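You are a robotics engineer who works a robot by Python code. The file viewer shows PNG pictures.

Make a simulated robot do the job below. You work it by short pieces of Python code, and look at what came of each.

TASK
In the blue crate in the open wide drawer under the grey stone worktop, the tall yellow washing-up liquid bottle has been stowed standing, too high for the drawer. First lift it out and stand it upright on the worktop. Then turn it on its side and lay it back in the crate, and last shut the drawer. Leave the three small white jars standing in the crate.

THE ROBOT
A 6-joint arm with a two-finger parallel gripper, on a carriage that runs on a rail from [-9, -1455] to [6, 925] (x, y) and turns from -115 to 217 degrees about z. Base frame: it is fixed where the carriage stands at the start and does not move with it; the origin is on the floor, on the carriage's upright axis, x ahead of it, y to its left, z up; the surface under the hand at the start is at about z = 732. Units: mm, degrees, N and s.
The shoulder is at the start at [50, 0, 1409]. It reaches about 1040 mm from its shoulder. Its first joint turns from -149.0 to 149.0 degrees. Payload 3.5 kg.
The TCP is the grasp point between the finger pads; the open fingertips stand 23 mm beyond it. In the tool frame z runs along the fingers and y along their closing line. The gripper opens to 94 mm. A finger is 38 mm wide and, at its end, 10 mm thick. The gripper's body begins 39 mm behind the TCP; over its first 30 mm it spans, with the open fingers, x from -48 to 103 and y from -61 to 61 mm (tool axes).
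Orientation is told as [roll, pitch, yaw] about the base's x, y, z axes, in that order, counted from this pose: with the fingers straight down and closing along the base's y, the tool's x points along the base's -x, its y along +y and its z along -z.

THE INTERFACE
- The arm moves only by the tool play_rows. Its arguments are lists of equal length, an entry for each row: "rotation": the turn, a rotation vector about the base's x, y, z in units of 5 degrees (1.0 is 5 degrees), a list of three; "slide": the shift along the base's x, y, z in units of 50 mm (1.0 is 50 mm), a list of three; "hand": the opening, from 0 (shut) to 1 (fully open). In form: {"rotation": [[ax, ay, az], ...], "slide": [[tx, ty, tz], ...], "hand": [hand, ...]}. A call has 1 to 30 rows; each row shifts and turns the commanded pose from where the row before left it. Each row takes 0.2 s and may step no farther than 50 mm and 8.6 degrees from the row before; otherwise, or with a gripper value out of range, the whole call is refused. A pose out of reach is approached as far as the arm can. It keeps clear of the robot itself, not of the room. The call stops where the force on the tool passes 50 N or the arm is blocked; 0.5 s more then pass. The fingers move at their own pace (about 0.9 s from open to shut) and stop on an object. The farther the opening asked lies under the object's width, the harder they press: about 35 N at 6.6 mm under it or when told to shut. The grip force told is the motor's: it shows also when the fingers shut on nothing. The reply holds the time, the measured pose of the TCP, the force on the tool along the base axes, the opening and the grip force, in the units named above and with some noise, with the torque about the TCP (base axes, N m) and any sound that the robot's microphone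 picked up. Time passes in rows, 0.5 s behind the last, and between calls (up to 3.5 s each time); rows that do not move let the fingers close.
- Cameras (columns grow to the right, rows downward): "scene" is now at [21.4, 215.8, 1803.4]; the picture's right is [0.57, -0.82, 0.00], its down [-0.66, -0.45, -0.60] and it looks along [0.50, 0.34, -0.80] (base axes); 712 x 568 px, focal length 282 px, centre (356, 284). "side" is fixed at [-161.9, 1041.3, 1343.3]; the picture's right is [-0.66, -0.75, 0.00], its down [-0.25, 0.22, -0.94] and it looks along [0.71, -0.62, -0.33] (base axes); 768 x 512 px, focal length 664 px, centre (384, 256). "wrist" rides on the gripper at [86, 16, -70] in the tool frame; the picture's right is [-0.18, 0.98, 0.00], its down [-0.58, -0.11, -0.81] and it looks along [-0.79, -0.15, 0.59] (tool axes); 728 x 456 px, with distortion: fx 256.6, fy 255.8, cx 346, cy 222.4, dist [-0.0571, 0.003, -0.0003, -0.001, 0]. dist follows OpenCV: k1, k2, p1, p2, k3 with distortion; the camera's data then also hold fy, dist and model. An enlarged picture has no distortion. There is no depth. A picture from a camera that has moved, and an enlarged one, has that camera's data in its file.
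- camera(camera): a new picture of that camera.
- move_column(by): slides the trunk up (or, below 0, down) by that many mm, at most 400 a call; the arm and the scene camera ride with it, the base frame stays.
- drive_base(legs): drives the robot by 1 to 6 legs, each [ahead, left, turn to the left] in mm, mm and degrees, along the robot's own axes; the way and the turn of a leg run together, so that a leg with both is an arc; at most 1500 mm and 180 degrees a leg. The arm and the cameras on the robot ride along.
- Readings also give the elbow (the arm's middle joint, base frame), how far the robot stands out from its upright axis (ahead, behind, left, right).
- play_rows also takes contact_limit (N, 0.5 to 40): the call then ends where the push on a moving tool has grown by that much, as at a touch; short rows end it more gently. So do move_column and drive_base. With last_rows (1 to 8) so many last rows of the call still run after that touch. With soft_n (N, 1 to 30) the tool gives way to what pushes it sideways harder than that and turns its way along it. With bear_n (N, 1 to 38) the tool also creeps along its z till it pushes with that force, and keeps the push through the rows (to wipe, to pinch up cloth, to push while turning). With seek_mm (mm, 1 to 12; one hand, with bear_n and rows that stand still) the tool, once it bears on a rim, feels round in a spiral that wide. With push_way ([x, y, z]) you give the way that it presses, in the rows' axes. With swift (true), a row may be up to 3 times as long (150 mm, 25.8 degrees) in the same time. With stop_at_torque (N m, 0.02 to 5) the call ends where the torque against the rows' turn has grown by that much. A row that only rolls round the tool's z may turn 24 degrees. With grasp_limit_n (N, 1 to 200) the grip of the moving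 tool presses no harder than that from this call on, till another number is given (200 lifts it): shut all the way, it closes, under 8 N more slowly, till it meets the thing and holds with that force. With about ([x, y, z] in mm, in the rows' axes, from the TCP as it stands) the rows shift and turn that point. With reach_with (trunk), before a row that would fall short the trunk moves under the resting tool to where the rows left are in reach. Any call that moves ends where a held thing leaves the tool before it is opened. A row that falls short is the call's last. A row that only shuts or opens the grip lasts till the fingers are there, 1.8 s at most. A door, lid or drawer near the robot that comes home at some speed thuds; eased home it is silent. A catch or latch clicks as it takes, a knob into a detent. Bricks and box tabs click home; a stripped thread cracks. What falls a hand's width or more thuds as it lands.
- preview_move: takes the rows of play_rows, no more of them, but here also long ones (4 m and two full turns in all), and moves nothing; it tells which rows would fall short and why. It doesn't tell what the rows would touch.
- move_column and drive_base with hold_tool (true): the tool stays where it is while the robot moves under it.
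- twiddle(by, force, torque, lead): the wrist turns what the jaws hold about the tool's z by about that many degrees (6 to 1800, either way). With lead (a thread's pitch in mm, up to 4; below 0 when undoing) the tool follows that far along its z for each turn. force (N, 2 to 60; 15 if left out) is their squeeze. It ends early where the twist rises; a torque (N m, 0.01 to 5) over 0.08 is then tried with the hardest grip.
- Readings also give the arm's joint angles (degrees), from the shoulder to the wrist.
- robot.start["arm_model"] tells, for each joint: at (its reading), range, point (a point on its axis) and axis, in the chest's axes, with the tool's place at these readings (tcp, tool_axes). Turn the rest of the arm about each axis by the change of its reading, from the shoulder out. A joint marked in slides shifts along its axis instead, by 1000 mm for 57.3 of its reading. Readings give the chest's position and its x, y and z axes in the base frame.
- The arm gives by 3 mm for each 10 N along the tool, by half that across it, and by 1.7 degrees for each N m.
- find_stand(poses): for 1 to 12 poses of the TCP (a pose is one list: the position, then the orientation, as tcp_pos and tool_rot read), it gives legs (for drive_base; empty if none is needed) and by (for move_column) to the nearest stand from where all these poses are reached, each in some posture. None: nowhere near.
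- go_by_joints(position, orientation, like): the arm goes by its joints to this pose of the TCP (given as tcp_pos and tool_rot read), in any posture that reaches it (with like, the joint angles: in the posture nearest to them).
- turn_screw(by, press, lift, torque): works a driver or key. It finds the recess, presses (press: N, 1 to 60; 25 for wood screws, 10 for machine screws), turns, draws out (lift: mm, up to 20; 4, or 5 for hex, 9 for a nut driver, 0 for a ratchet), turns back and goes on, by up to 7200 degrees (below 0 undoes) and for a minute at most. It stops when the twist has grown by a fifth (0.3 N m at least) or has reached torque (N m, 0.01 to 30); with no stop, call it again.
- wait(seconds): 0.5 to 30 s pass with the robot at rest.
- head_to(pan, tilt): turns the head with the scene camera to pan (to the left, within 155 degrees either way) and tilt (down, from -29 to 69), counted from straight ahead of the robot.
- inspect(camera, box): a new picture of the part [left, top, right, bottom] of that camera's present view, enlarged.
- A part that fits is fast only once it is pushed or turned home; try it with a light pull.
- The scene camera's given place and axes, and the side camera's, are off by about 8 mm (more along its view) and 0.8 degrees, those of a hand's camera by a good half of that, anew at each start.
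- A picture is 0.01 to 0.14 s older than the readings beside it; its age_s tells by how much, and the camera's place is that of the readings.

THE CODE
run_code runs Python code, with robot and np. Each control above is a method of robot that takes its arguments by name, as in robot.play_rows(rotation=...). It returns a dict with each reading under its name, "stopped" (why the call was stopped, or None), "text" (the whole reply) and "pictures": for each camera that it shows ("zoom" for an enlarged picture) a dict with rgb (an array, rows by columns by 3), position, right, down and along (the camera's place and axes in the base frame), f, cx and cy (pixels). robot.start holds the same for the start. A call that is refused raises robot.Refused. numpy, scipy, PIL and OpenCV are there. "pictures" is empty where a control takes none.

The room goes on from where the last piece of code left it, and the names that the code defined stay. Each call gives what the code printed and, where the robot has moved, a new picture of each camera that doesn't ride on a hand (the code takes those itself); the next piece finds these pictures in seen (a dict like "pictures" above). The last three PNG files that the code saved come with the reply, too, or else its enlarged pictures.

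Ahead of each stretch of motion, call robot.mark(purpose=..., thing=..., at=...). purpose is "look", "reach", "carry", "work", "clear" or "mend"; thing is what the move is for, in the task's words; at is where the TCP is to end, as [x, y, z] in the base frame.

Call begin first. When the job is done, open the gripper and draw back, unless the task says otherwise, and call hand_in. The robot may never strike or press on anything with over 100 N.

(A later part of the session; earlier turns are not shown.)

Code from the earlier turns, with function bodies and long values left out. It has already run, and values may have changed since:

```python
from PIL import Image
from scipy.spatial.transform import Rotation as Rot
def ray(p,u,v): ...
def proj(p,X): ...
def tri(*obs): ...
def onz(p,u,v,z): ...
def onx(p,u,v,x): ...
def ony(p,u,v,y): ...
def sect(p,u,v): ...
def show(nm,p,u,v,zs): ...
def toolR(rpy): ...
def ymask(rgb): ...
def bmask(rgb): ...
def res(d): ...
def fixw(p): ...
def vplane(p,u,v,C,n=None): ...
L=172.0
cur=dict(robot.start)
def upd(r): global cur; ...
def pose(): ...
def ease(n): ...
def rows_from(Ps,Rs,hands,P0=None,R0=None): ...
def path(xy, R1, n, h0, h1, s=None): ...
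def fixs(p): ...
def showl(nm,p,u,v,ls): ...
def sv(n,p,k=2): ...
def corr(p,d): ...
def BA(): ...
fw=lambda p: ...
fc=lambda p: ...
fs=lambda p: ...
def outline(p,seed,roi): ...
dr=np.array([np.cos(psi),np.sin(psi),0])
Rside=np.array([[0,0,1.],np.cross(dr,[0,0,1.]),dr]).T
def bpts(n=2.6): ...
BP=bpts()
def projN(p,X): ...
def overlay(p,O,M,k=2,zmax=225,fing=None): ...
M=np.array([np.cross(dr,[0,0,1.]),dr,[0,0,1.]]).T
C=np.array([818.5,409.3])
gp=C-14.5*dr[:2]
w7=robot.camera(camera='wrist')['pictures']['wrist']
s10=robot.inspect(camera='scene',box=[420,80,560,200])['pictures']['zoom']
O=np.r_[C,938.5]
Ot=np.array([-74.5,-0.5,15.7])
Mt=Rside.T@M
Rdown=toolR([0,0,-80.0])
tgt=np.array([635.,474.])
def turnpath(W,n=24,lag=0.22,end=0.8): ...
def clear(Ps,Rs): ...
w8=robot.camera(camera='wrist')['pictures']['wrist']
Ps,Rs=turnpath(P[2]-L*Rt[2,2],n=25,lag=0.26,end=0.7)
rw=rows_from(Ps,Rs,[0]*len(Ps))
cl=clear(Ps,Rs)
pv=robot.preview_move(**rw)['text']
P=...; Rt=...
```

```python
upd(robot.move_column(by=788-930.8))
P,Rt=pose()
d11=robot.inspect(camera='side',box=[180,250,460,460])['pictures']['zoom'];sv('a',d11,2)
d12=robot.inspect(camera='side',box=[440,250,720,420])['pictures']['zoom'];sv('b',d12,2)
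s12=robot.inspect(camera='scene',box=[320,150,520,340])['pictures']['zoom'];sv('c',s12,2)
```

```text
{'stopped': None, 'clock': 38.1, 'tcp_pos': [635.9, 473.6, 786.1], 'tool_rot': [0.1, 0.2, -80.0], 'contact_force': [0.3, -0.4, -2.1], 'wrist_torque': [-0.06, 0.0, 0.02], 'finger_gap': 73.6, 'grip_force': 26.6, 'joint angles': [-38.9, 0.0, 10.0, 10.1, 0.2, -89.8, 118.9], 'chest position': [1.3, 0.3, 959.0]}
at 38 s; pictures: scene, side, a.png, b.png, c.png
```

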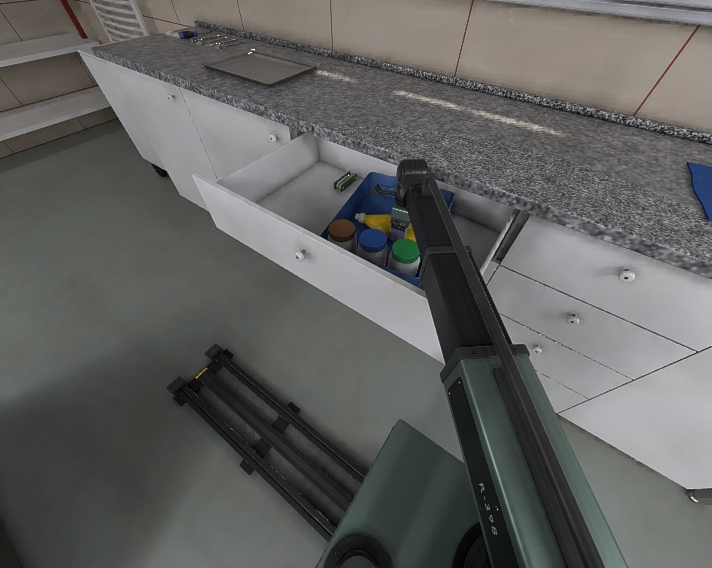

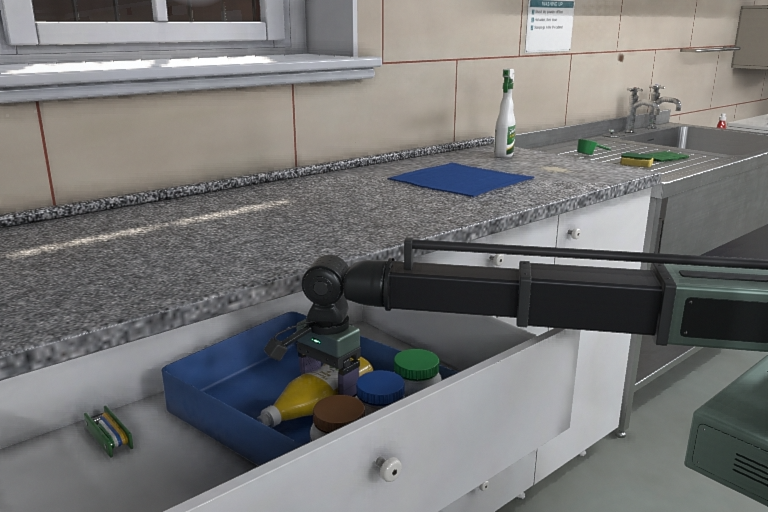

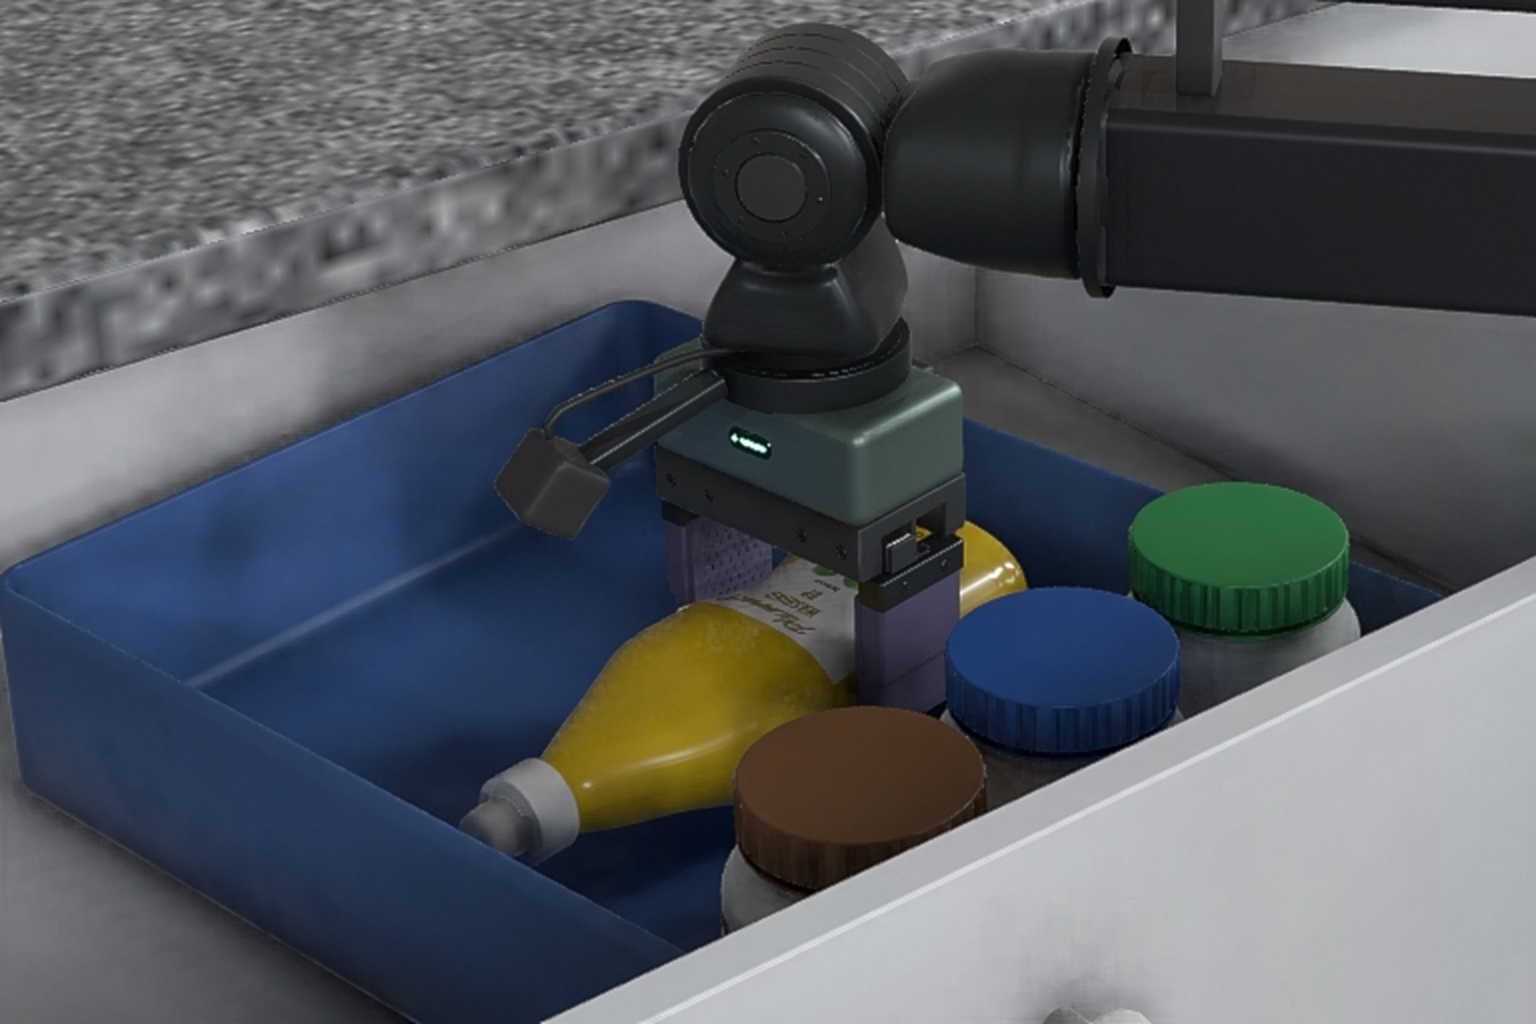

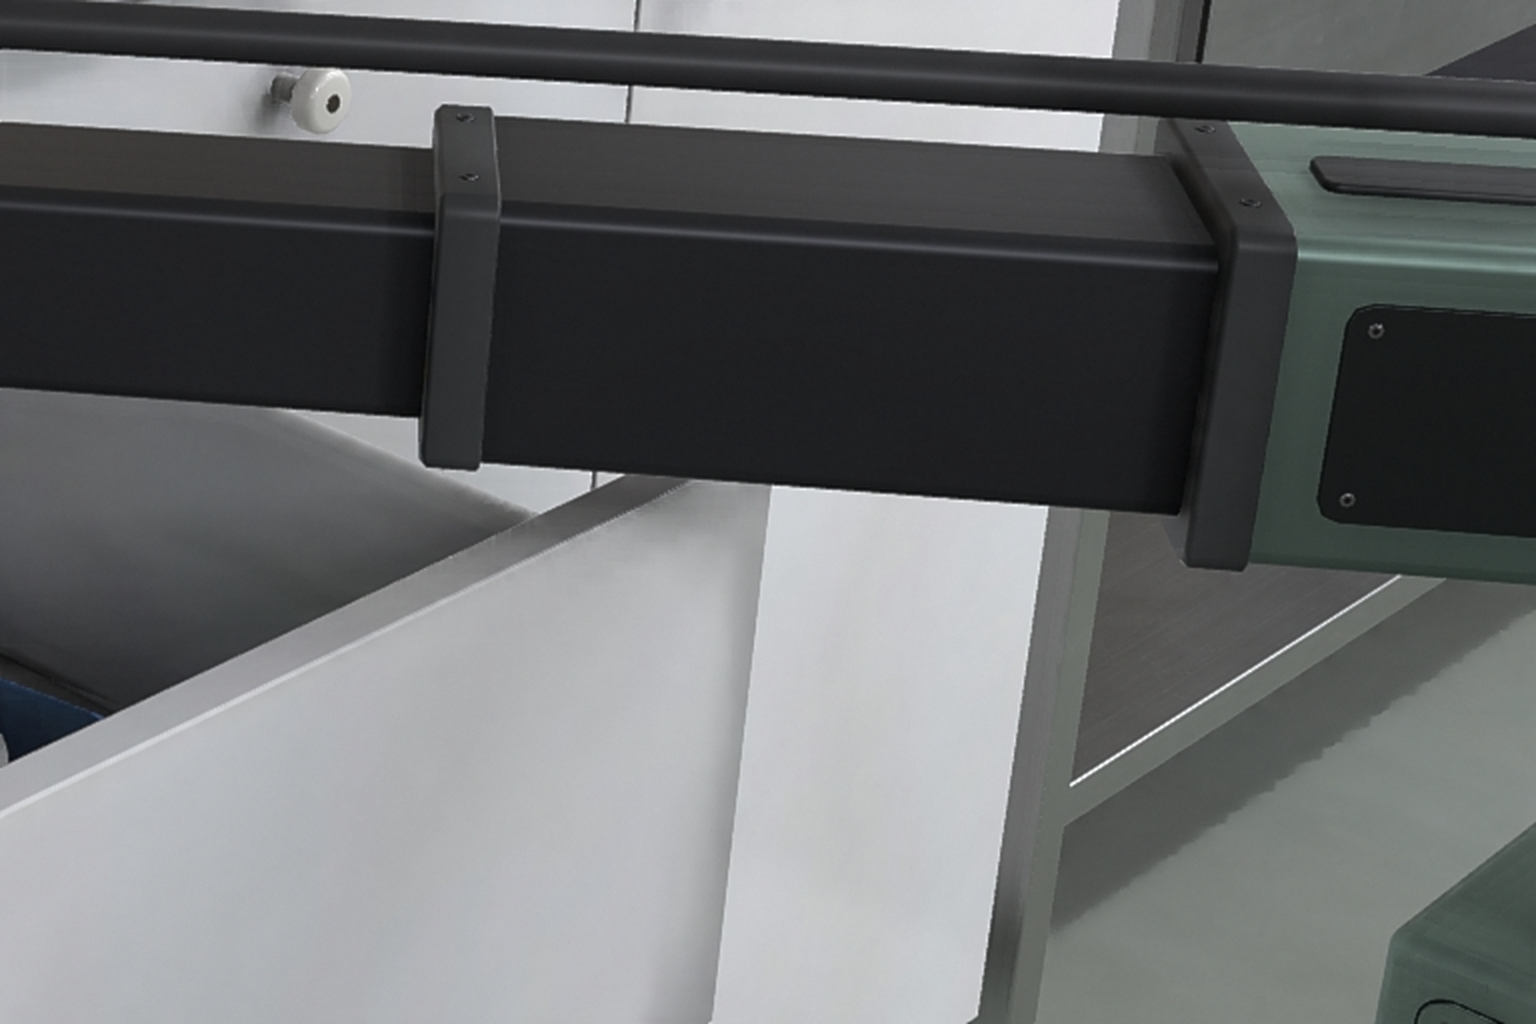

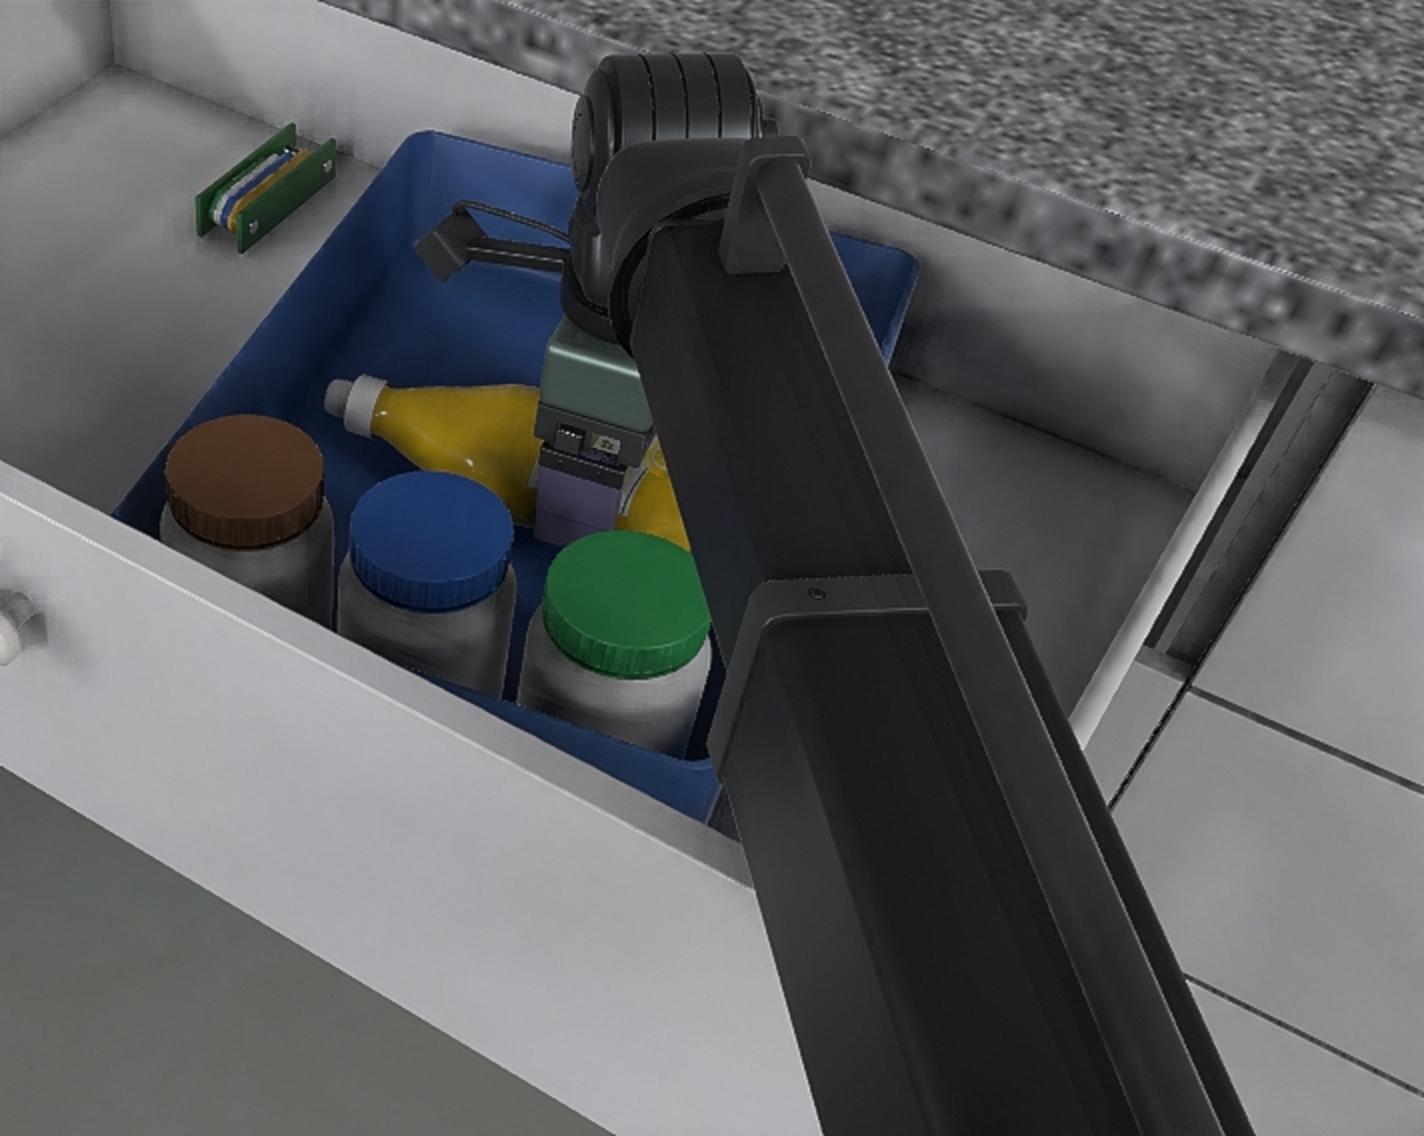

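```python
upd(robot.move_column(by=-17,contact_limit=3))
d11=robot.inspect(camera='side',box=[180,250,460,460])['pictures']['zoom'];sv('a',d11,1)
d12=robot.inspect(camera='side',box=[480,280,620,380])['pictures']['zoom'];sv('b',d12,1)
w10=robot.camera(camera='wrist')['pictures']['wrist'];sv('c',w10,1)
```

```text
{'stopped': 'the force on the tool changed by as much as was asked; the commanded pose is now the measured one', 'clock': 39.7, 'tcp_pos': [635.2, 472.7, 775.9], 'tool_rot': [0.1, 0.2, -80.0], 'contact_force': [0.8, 0.2, -3.5], 'wrist_torque': [-0.05, 0.0, 0.02], 'finger_gap': 73.6, 'grip_force': 26.5, 'joint angles': [-38.9, 0.0, 10.0, 10.1, 0.2, -89.8, 118.9], 'chest position': [-0.8, 0.8, 948.4]}
at 40 s; pictures: scene, side, a.png, b.png, c.png
```

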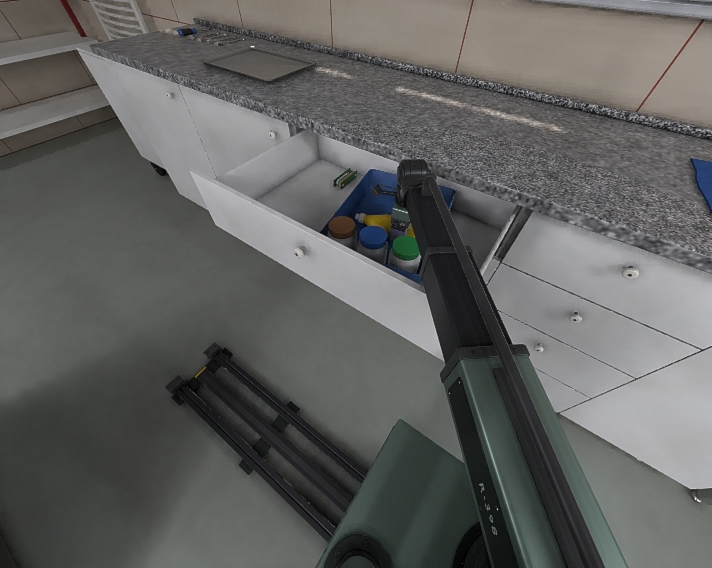

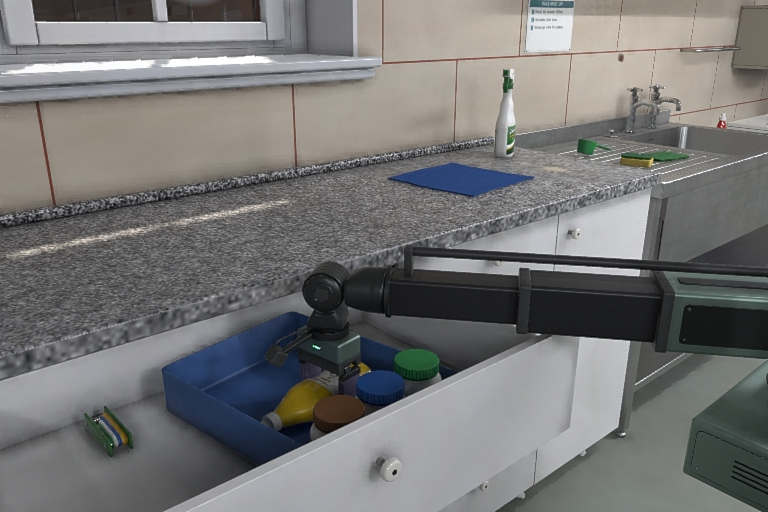

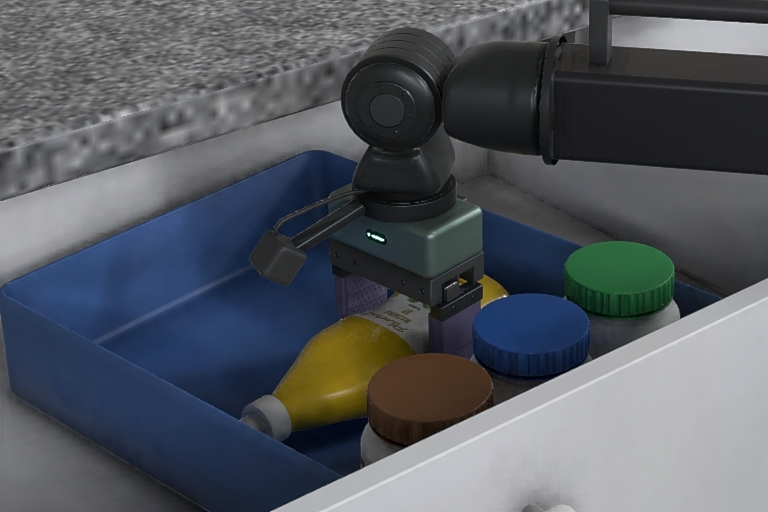

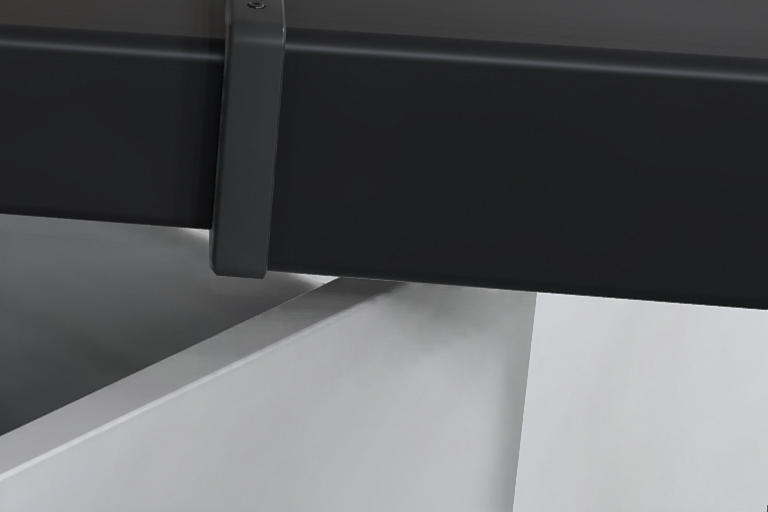

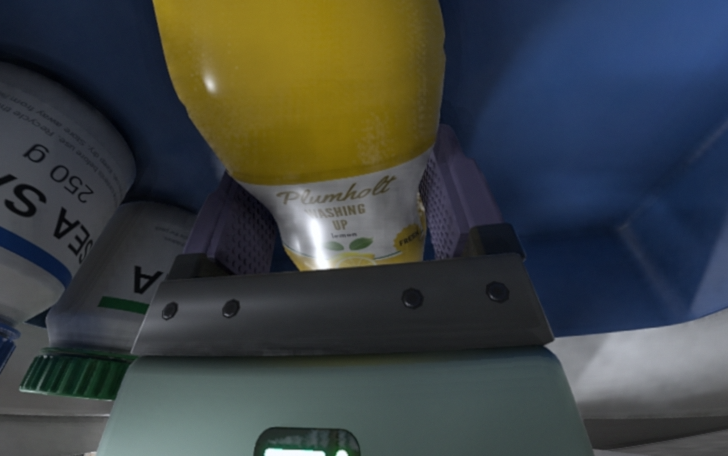

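```python
robot.mark(purpose='clear',thing='yellow washing-up liquid bottle',at=[635,473,912])
upd(robot.play_rows(rotation=[[0,0,0]],slide=[[0,0,0]],hand=[1]))
assert cur['finger_gap']>90
upd(robot.move_column(by=136))
d13=robot.inspect(camera='side',box=[150,250,480,470])['pictures']['zoom'];sv('a',d13,1)
w11=robot.camera(camera='wrist')['pictures']['wrist'];sv('b',w11,2)
s13=robot.inspect(camera='scene',box=[280,190,460,330])['pictures']['zoom'];sv('c',s13,1)
Rpush=toolR([0,-60,0]);print(Rpush[:,2].round(2).tolist(),Rpush[:,0].round(2).tolist())
yp=545.
HP=np.array([[x,y,z] for x in (-19,19) for y in (-57,57) for z in (23,0,-20)]+[[x,y,z] for x in (-48,48) for y in (-61,61) for z in (-39,-69,-100)]+[[x,y,z] for x in (70,103) for y in (0,35) for z in (-50,-90)])
def boxd(X,lo,hi): return np.linalg.norm(np.maximum(np.maximum(np.array(lo)-X,X-np.array(hi)),0),axis=1).min()
def chk(rw):
    P_,R_=pose();o=[]
    for r_,s_ in zip(rw['rotation'],rw['slide']):
        for j in range(4):
            P_=P_+np.array(s_)*12.5;R_=Rot.from_rotvec(np.array(r_)*1.25,degrees=True).as_matrix()@R_;X=HP@R_.T+P_
            o.append([boxd(X,[353,186,704],[367,1022,897]),boxd(X,[430,355,730],[546,618,845]),boxd(X,[734,-500,905],[1300,1500,939])])
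    return np.array(o).min(0),P_
pre2=np.array([353-25-23*0.866-9.5,yp])
rw=path(pre2,Rpush,22,1,0);print(chk(rw),np.linalg.norm(rw['rotation'],axis=1).max()*5,np.linalg.norm(rw['slide'],axis=1).max()*50)
print(robot.preview_move(**rw)['text'])
```

```text
{'stopped': None, 'clock': 40.5, 'tcp_pos': [634.4, 473.0, 775.3], 'tool_rot': [0.1, 0.2, -80.0], 'contact_force': [-0.5, -0.1, 0.5], 'wrist_torque': [0.02, -0.01, 0.03], 'finger_gap': 93.4, 'grip_force': 0.1, 'joint angles': [-38.9, 0.0, 10.0, 10.1, 0.2, -89.8, 118.9], 'chest position': [0.5, 0.9, 946.6]}
{'stopped': None, 'clock': 42.5, 'tcp_pos': [633.2, 471.7, 912.0], 'tool_rot': [0.1, 0.2, -80.0], 'contact_force': [-0.1, 0.0, -0.1], 'wrist_torque': [-0.01, -0.01, -0.01], 'finger_gap': 93.4, 'grip_force': 0.1, 'joint angles': [-38.9, 0.0, 10.0, 10.1, 0.2, -89.8, 118.9], 'chest position': [0.6, 1.0, 1082.5]}
[0.87, 0.0, -0.5] [-0.5, 0.0, -0.87]
(array([30.7, 38.4, 35. ]), array([298.6, 545. , 998. ])) 6.897872805118865 25.210919104916847
every row is in reach
at 43 s; pictures: scene, side, a.png, b.png, c.png
```

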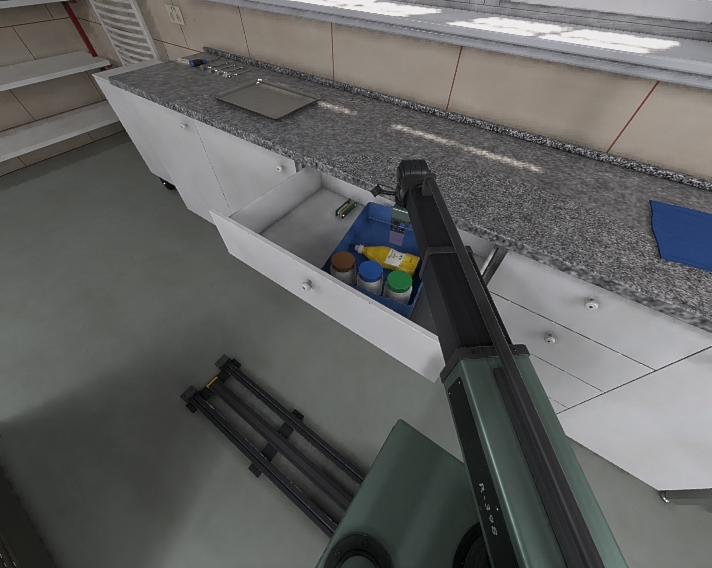

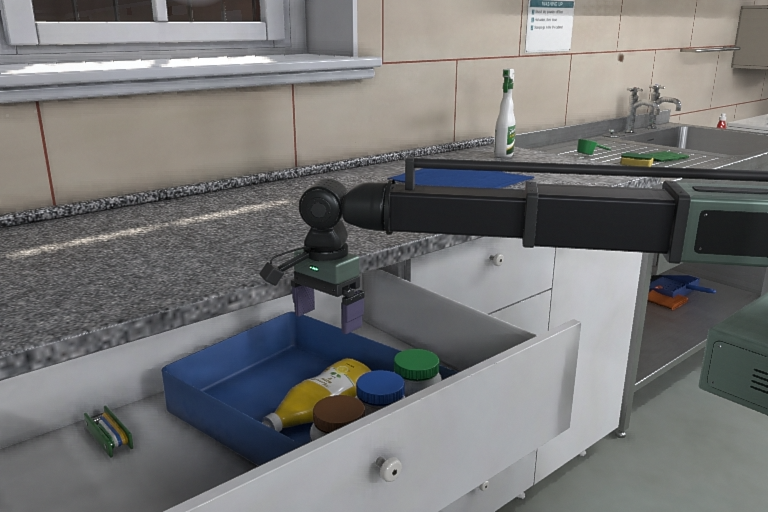

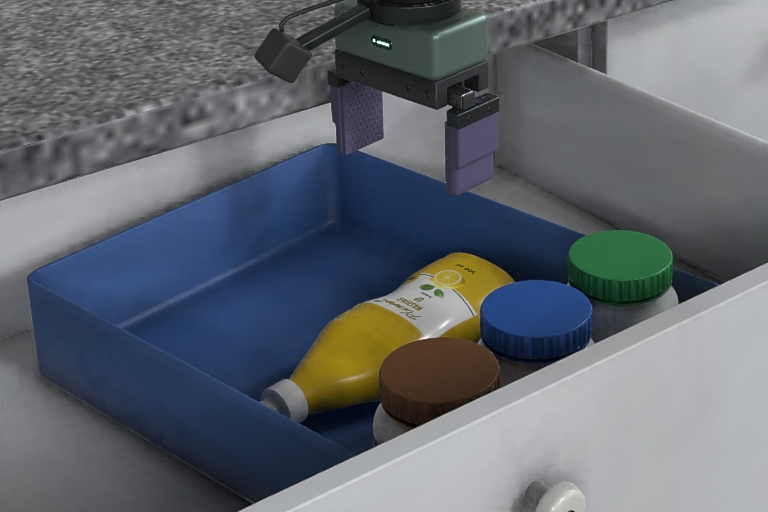

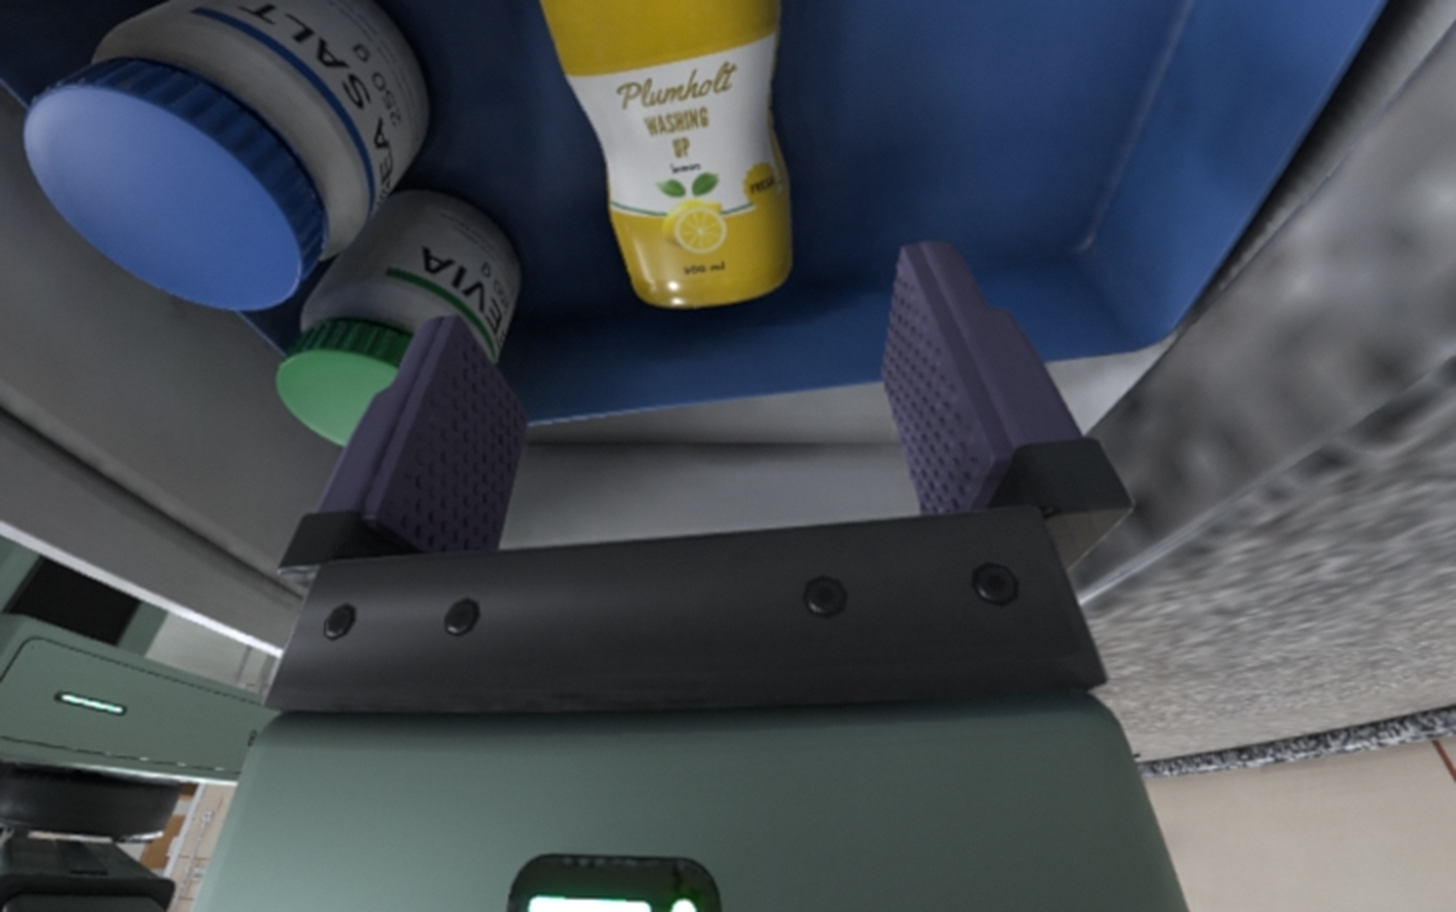

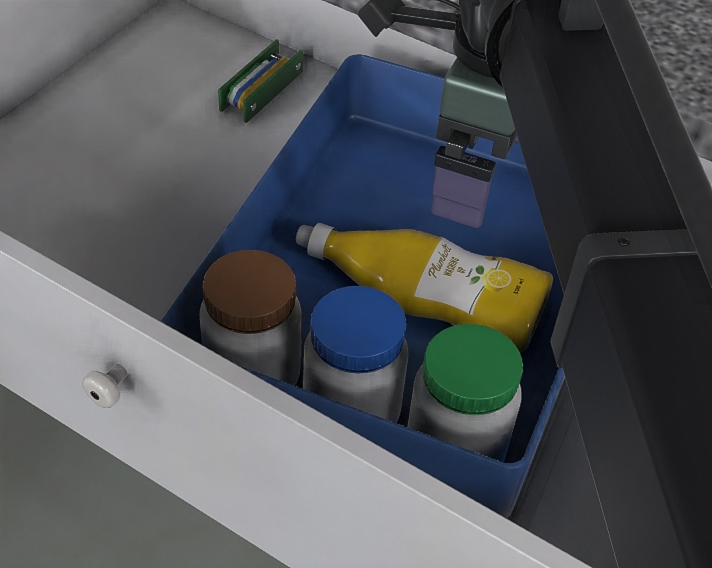

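```python
robot.mark(purpose='reach',thing='drawer',at=[pre2[0],pre2[1],826])
upd(robot.play_rows(**rw))
assert cur['stopped'] is None and abs(cur['tcp_pos'][0]-pre2[0])<5
upd(robot.move_column(by=826-cur['tcp_pos'][2]))
d14=robot.inspect(camera='side',box=[340,280,768,512])['pictures']['zoom'];sv('a',d14,1)
w12=robot.camera(camera='wrist')['pictures']['wrist'];sv('b',w12,1)
```

```text
{'stopped': None, 'clock': 47.4, 'tcp_pos': [299.3, 546.1, 996.8], 'tool_rot': [0.0, -59.8, 0.0], 'contact_force': [0.2, 0.3, -0.5], 'wrist_torque': [0.0, -0.01, -0.01], 'finger_gap': 0.2, 'grip_force': 0.1, 'joint angles': [-79.6, 0.0, 4.4, 4.5, -59.4, -81.0, 84.7], 'chest position': [0.6, 1.0, 1082.4]}
{'stopped': None, 'clock': 49.8, 'tcp_pos': [299.2, 546.4, 825.8], 'tool_rot': [0.0, -59.8, 0.0], 'contact_force': [0.1, 0.8, 0.0], 'wrist_torque': [-0.01, 0.02, -0.01], 'finger_gap': 0.2, 'grip_force': 0.0, 'joint angles': [-79.6, 0.0, 4.4, 4.5, -59.4, -81.0, 84.7], 'chest position': [-0.4, 1.1, 912.6]}
at 50 s; pictures: scene, side, a.png, b.png
```

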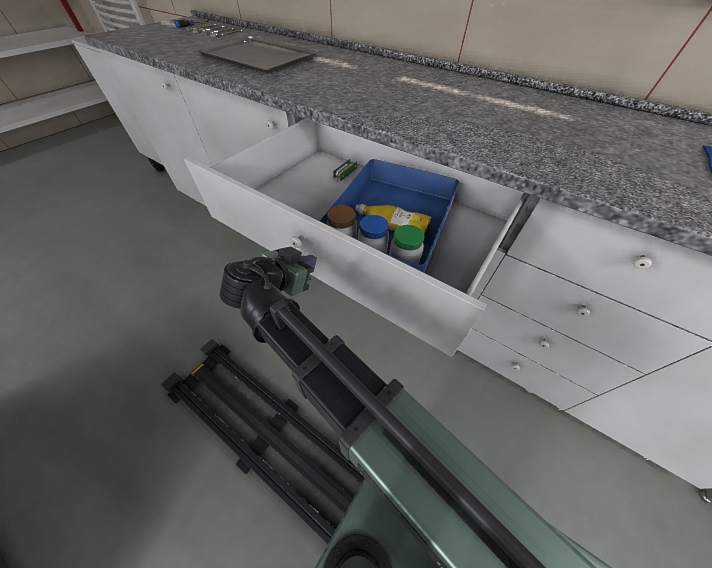

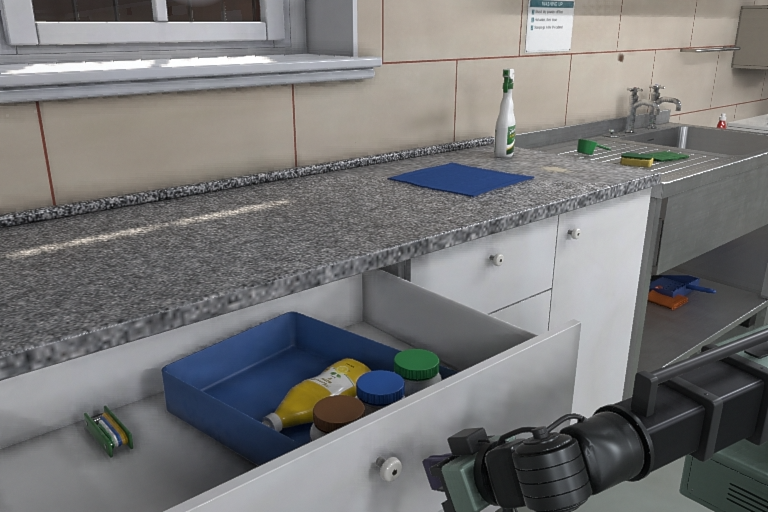

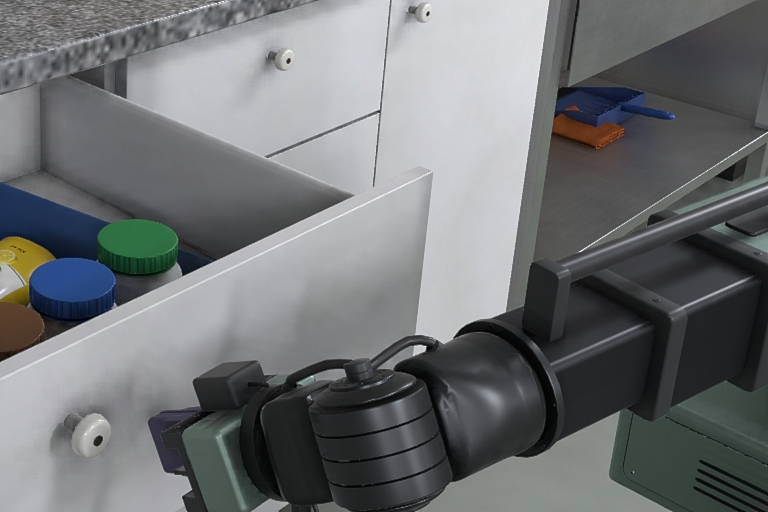

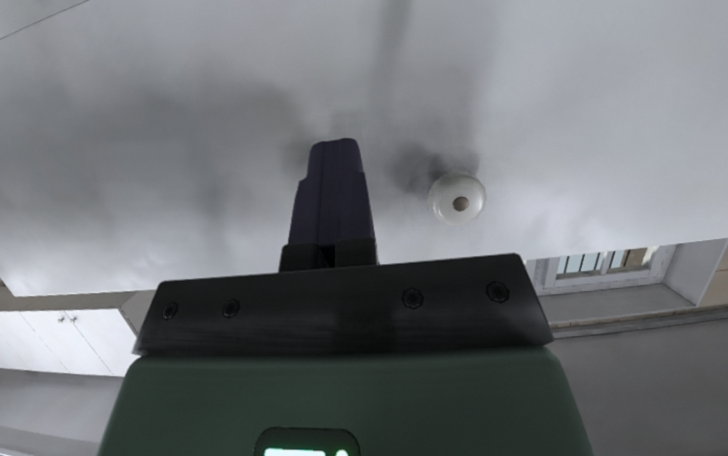

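```python
steps=[6,8,8,6,7,10,13,16]+[18]*14+[16,14,12,10,8,6,4]
rw=dict(rotation=[[0,0,0]]*len(steps),slide=[[s/50,0,0] for s in steps],hand=[0]*len(steps))
pv=robot.preview_move(rotation=[[0,0,0]]*3,slide=[[3,0,0],[3,0,0],[2.8,0,0]],hand=[0]*3)['text'];print(sum(steps),pv)
assert pv.startswith('every')
robot.mark(purpose='work',thing='drawer',at=[717,546,826])
upd(robot.play_rows(**rw));print(cur['text'])
d15=robot.inspect(camera='side',box=[100,230,520,510])['pictures']['zoom'];sv('a',d15,1)
s15=robot.inspect(camera='scene',box=[270,90,570,290])['pictures']['zoom'];sv('b',s15,1)
w13=robot.camera(camera='wrist')['pictures']['wrist'];sv('c',w13,1)
```

```text
396 every row is in reach
{'stopped': None, 'clock': 56.0, 'tcp_pos': [695.8, 545.0, 825.8], 'tool_rot': [0.0, -59.8, 0.0], 'contact_force': [-2.6, 0.0, 0.8], 'wrist_torque': [-0.01, 0.01, 0.0], 'finger_gap': 0.2, 'grip_force': 0.1, 'joint angles': [-47.7, 0.0, 9.6, 9.8, -51.8, -54.4, 65.4], 'chest position': [-0.6, 1.1, 912.6]}
clock: 56.0
tcp_pos: [695.8, 545.0, 825.8]
tool_rot: [0.0, -59.8, 0.0]
contact_force: [-2.6, 0.0, 0.8]
wrist_torque: [-0.01, 0.01, 0.0]
finger_gap: 0.2
grip_force: 0.1
joint angles: [-47.7, 0.0, 9.6, 9.8, -51.8, -54.4, 65.4]
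elbow: [478.9, 471.1, 913.4]
joints allow a turn about the tool's z of: [100.0, -230.0]
trunk travel left (down, up): [-437.0, 533.0]
robot x, y, heading: [-3.0, -0.7, 0.0]
stands out: [725.0, 287.0, 1136.0, 1665.0]
chest position: [-0.6, 1.1, 912.6]
chest axes: [[1.0, -0.0001, 0.0002], [0.0001, 1.0, 0.0], [-0.0002, 0.0, 1.0]]
head pan, tilt: [34.6, 52.8]
at 56 s; pictures: scene, side, a.png, b.png, c.png
```

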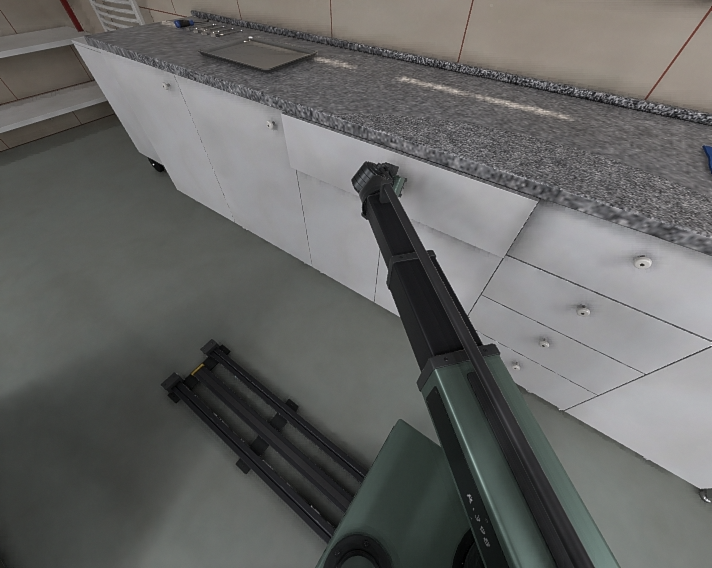

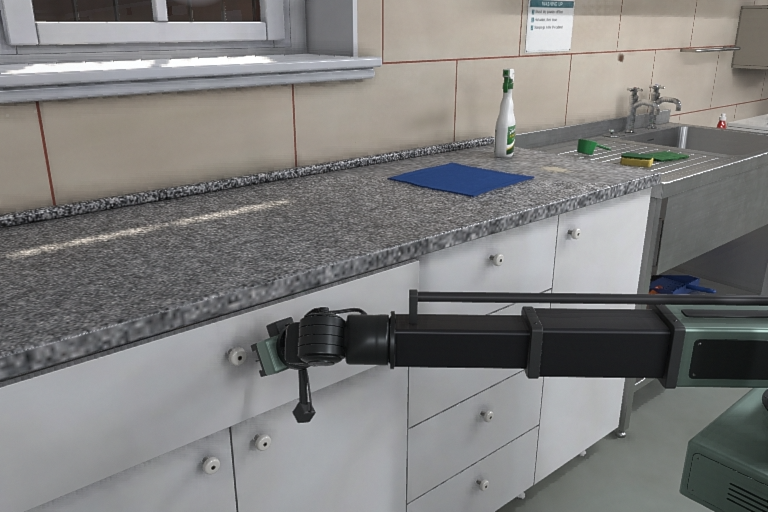

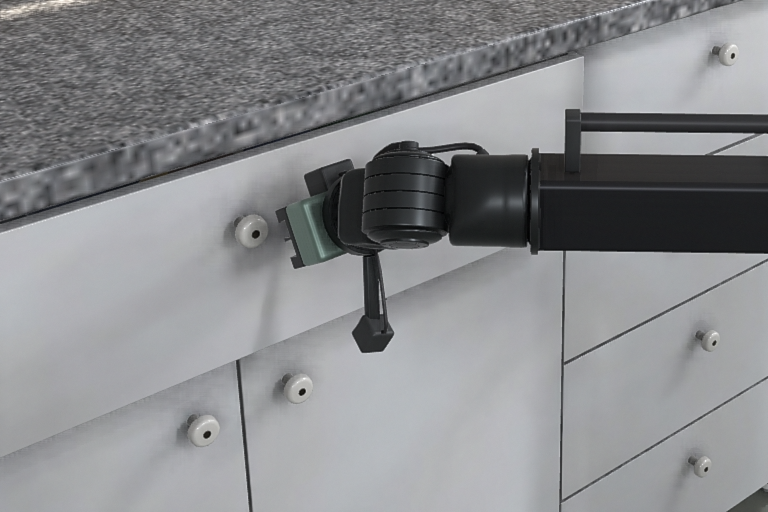

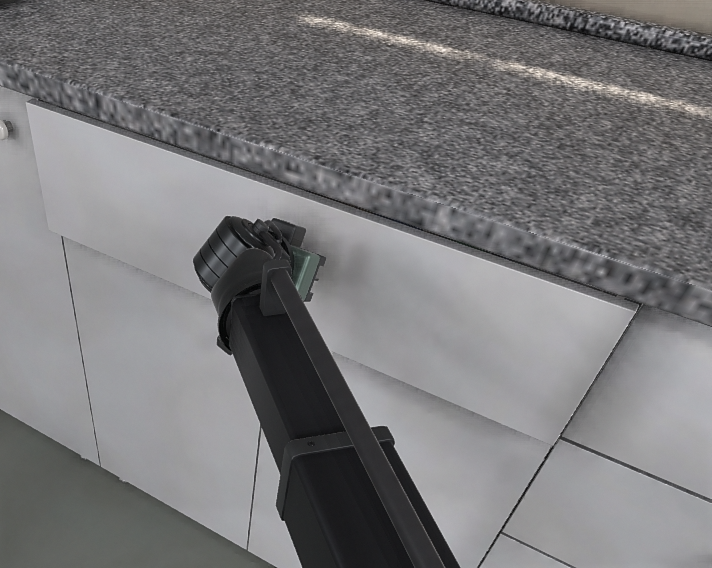

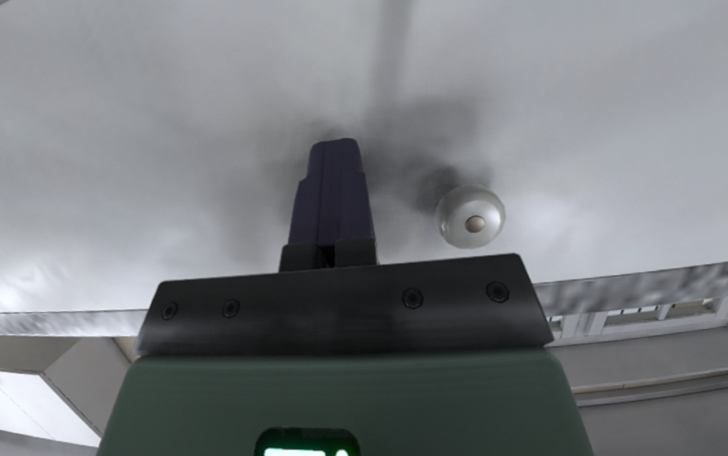

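```python
n=12
upd(robot.play_rows(rotation=[[0,0,0]]*n,slide=[[3/50,0,0]]*n,hand=[0]*n,contact_limit=12));print(cur['text'])
d16=robot.inspect(camera='side',box=[330,235,480,385])['pictures']['zoom'];sv('a',d16,1)
s16=robot.inspect(camera='scene',box=[270,90,570,290])['pictures']['zoom'];sv('b',s16,2)
```

```text
{'stopped': "stopped in row 12: the force on the tool changed by as much as was asked; the commanded pose now lies on the row's line, as far along as the tool got", 'clock': 59.0, 'tcp_pos': [724.4, 546.1, 826.3], 'tool_rot': [0.0, -59.8, 0.0], 'contact_force': [-2.5, -0.6, -0.8], 'wrist_torque': [0.04, 0.03, 0.02], 'finger_gap': 0.2, 'grip_force': 0.4, 'joint angles': [-46.1, 0.0, 10.2, 10.3, -51.1, -53.2, 64.2], 'chest position': [-0.5, 1.1, 912.7]}
!! heard: click
clock: 59.0
tcp_pos: [724.4, 546.1, 826.3]
tool_rot: [0.0, -59.8, 0.0]
contact_force: [-2.5, -0.6, -0.8]
wrist_torque: [0.04, 0.03, 0.02]
finger_gap: 0.2
grip_force: 0.4
joint angles: [-46.1, 0.0, 10.2, 10.3, -51.1, -53.2, 64.2]
elbow: [505.8, 473.1, 916.1]
joints allow a turn about the tool's z of: [100.0, -230.0]
trunk travel left (down, up): [-438.0, 532.0]
robot x, y, heading: [-3.0, -0.7, 0.0]
stands out: [753.0, 287.0, 1136.0, 1665.0]
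chest position: [-0.5, 1.1, 912.7]
chest axes: [[1.0, -0.0003, 0.0001], [0.0003, 1.0, 0.0], [-0.0001, 0.0, 1.0]]
head pan, tilt: [34.6, 52.8]
heard: click
stopped in row 12: the force on the tool changed by as much as was asked; the commanded pose now lies on the row's line, as far along as the tool got
at 59 s; pictures: scene, side, a.png, b.png
```

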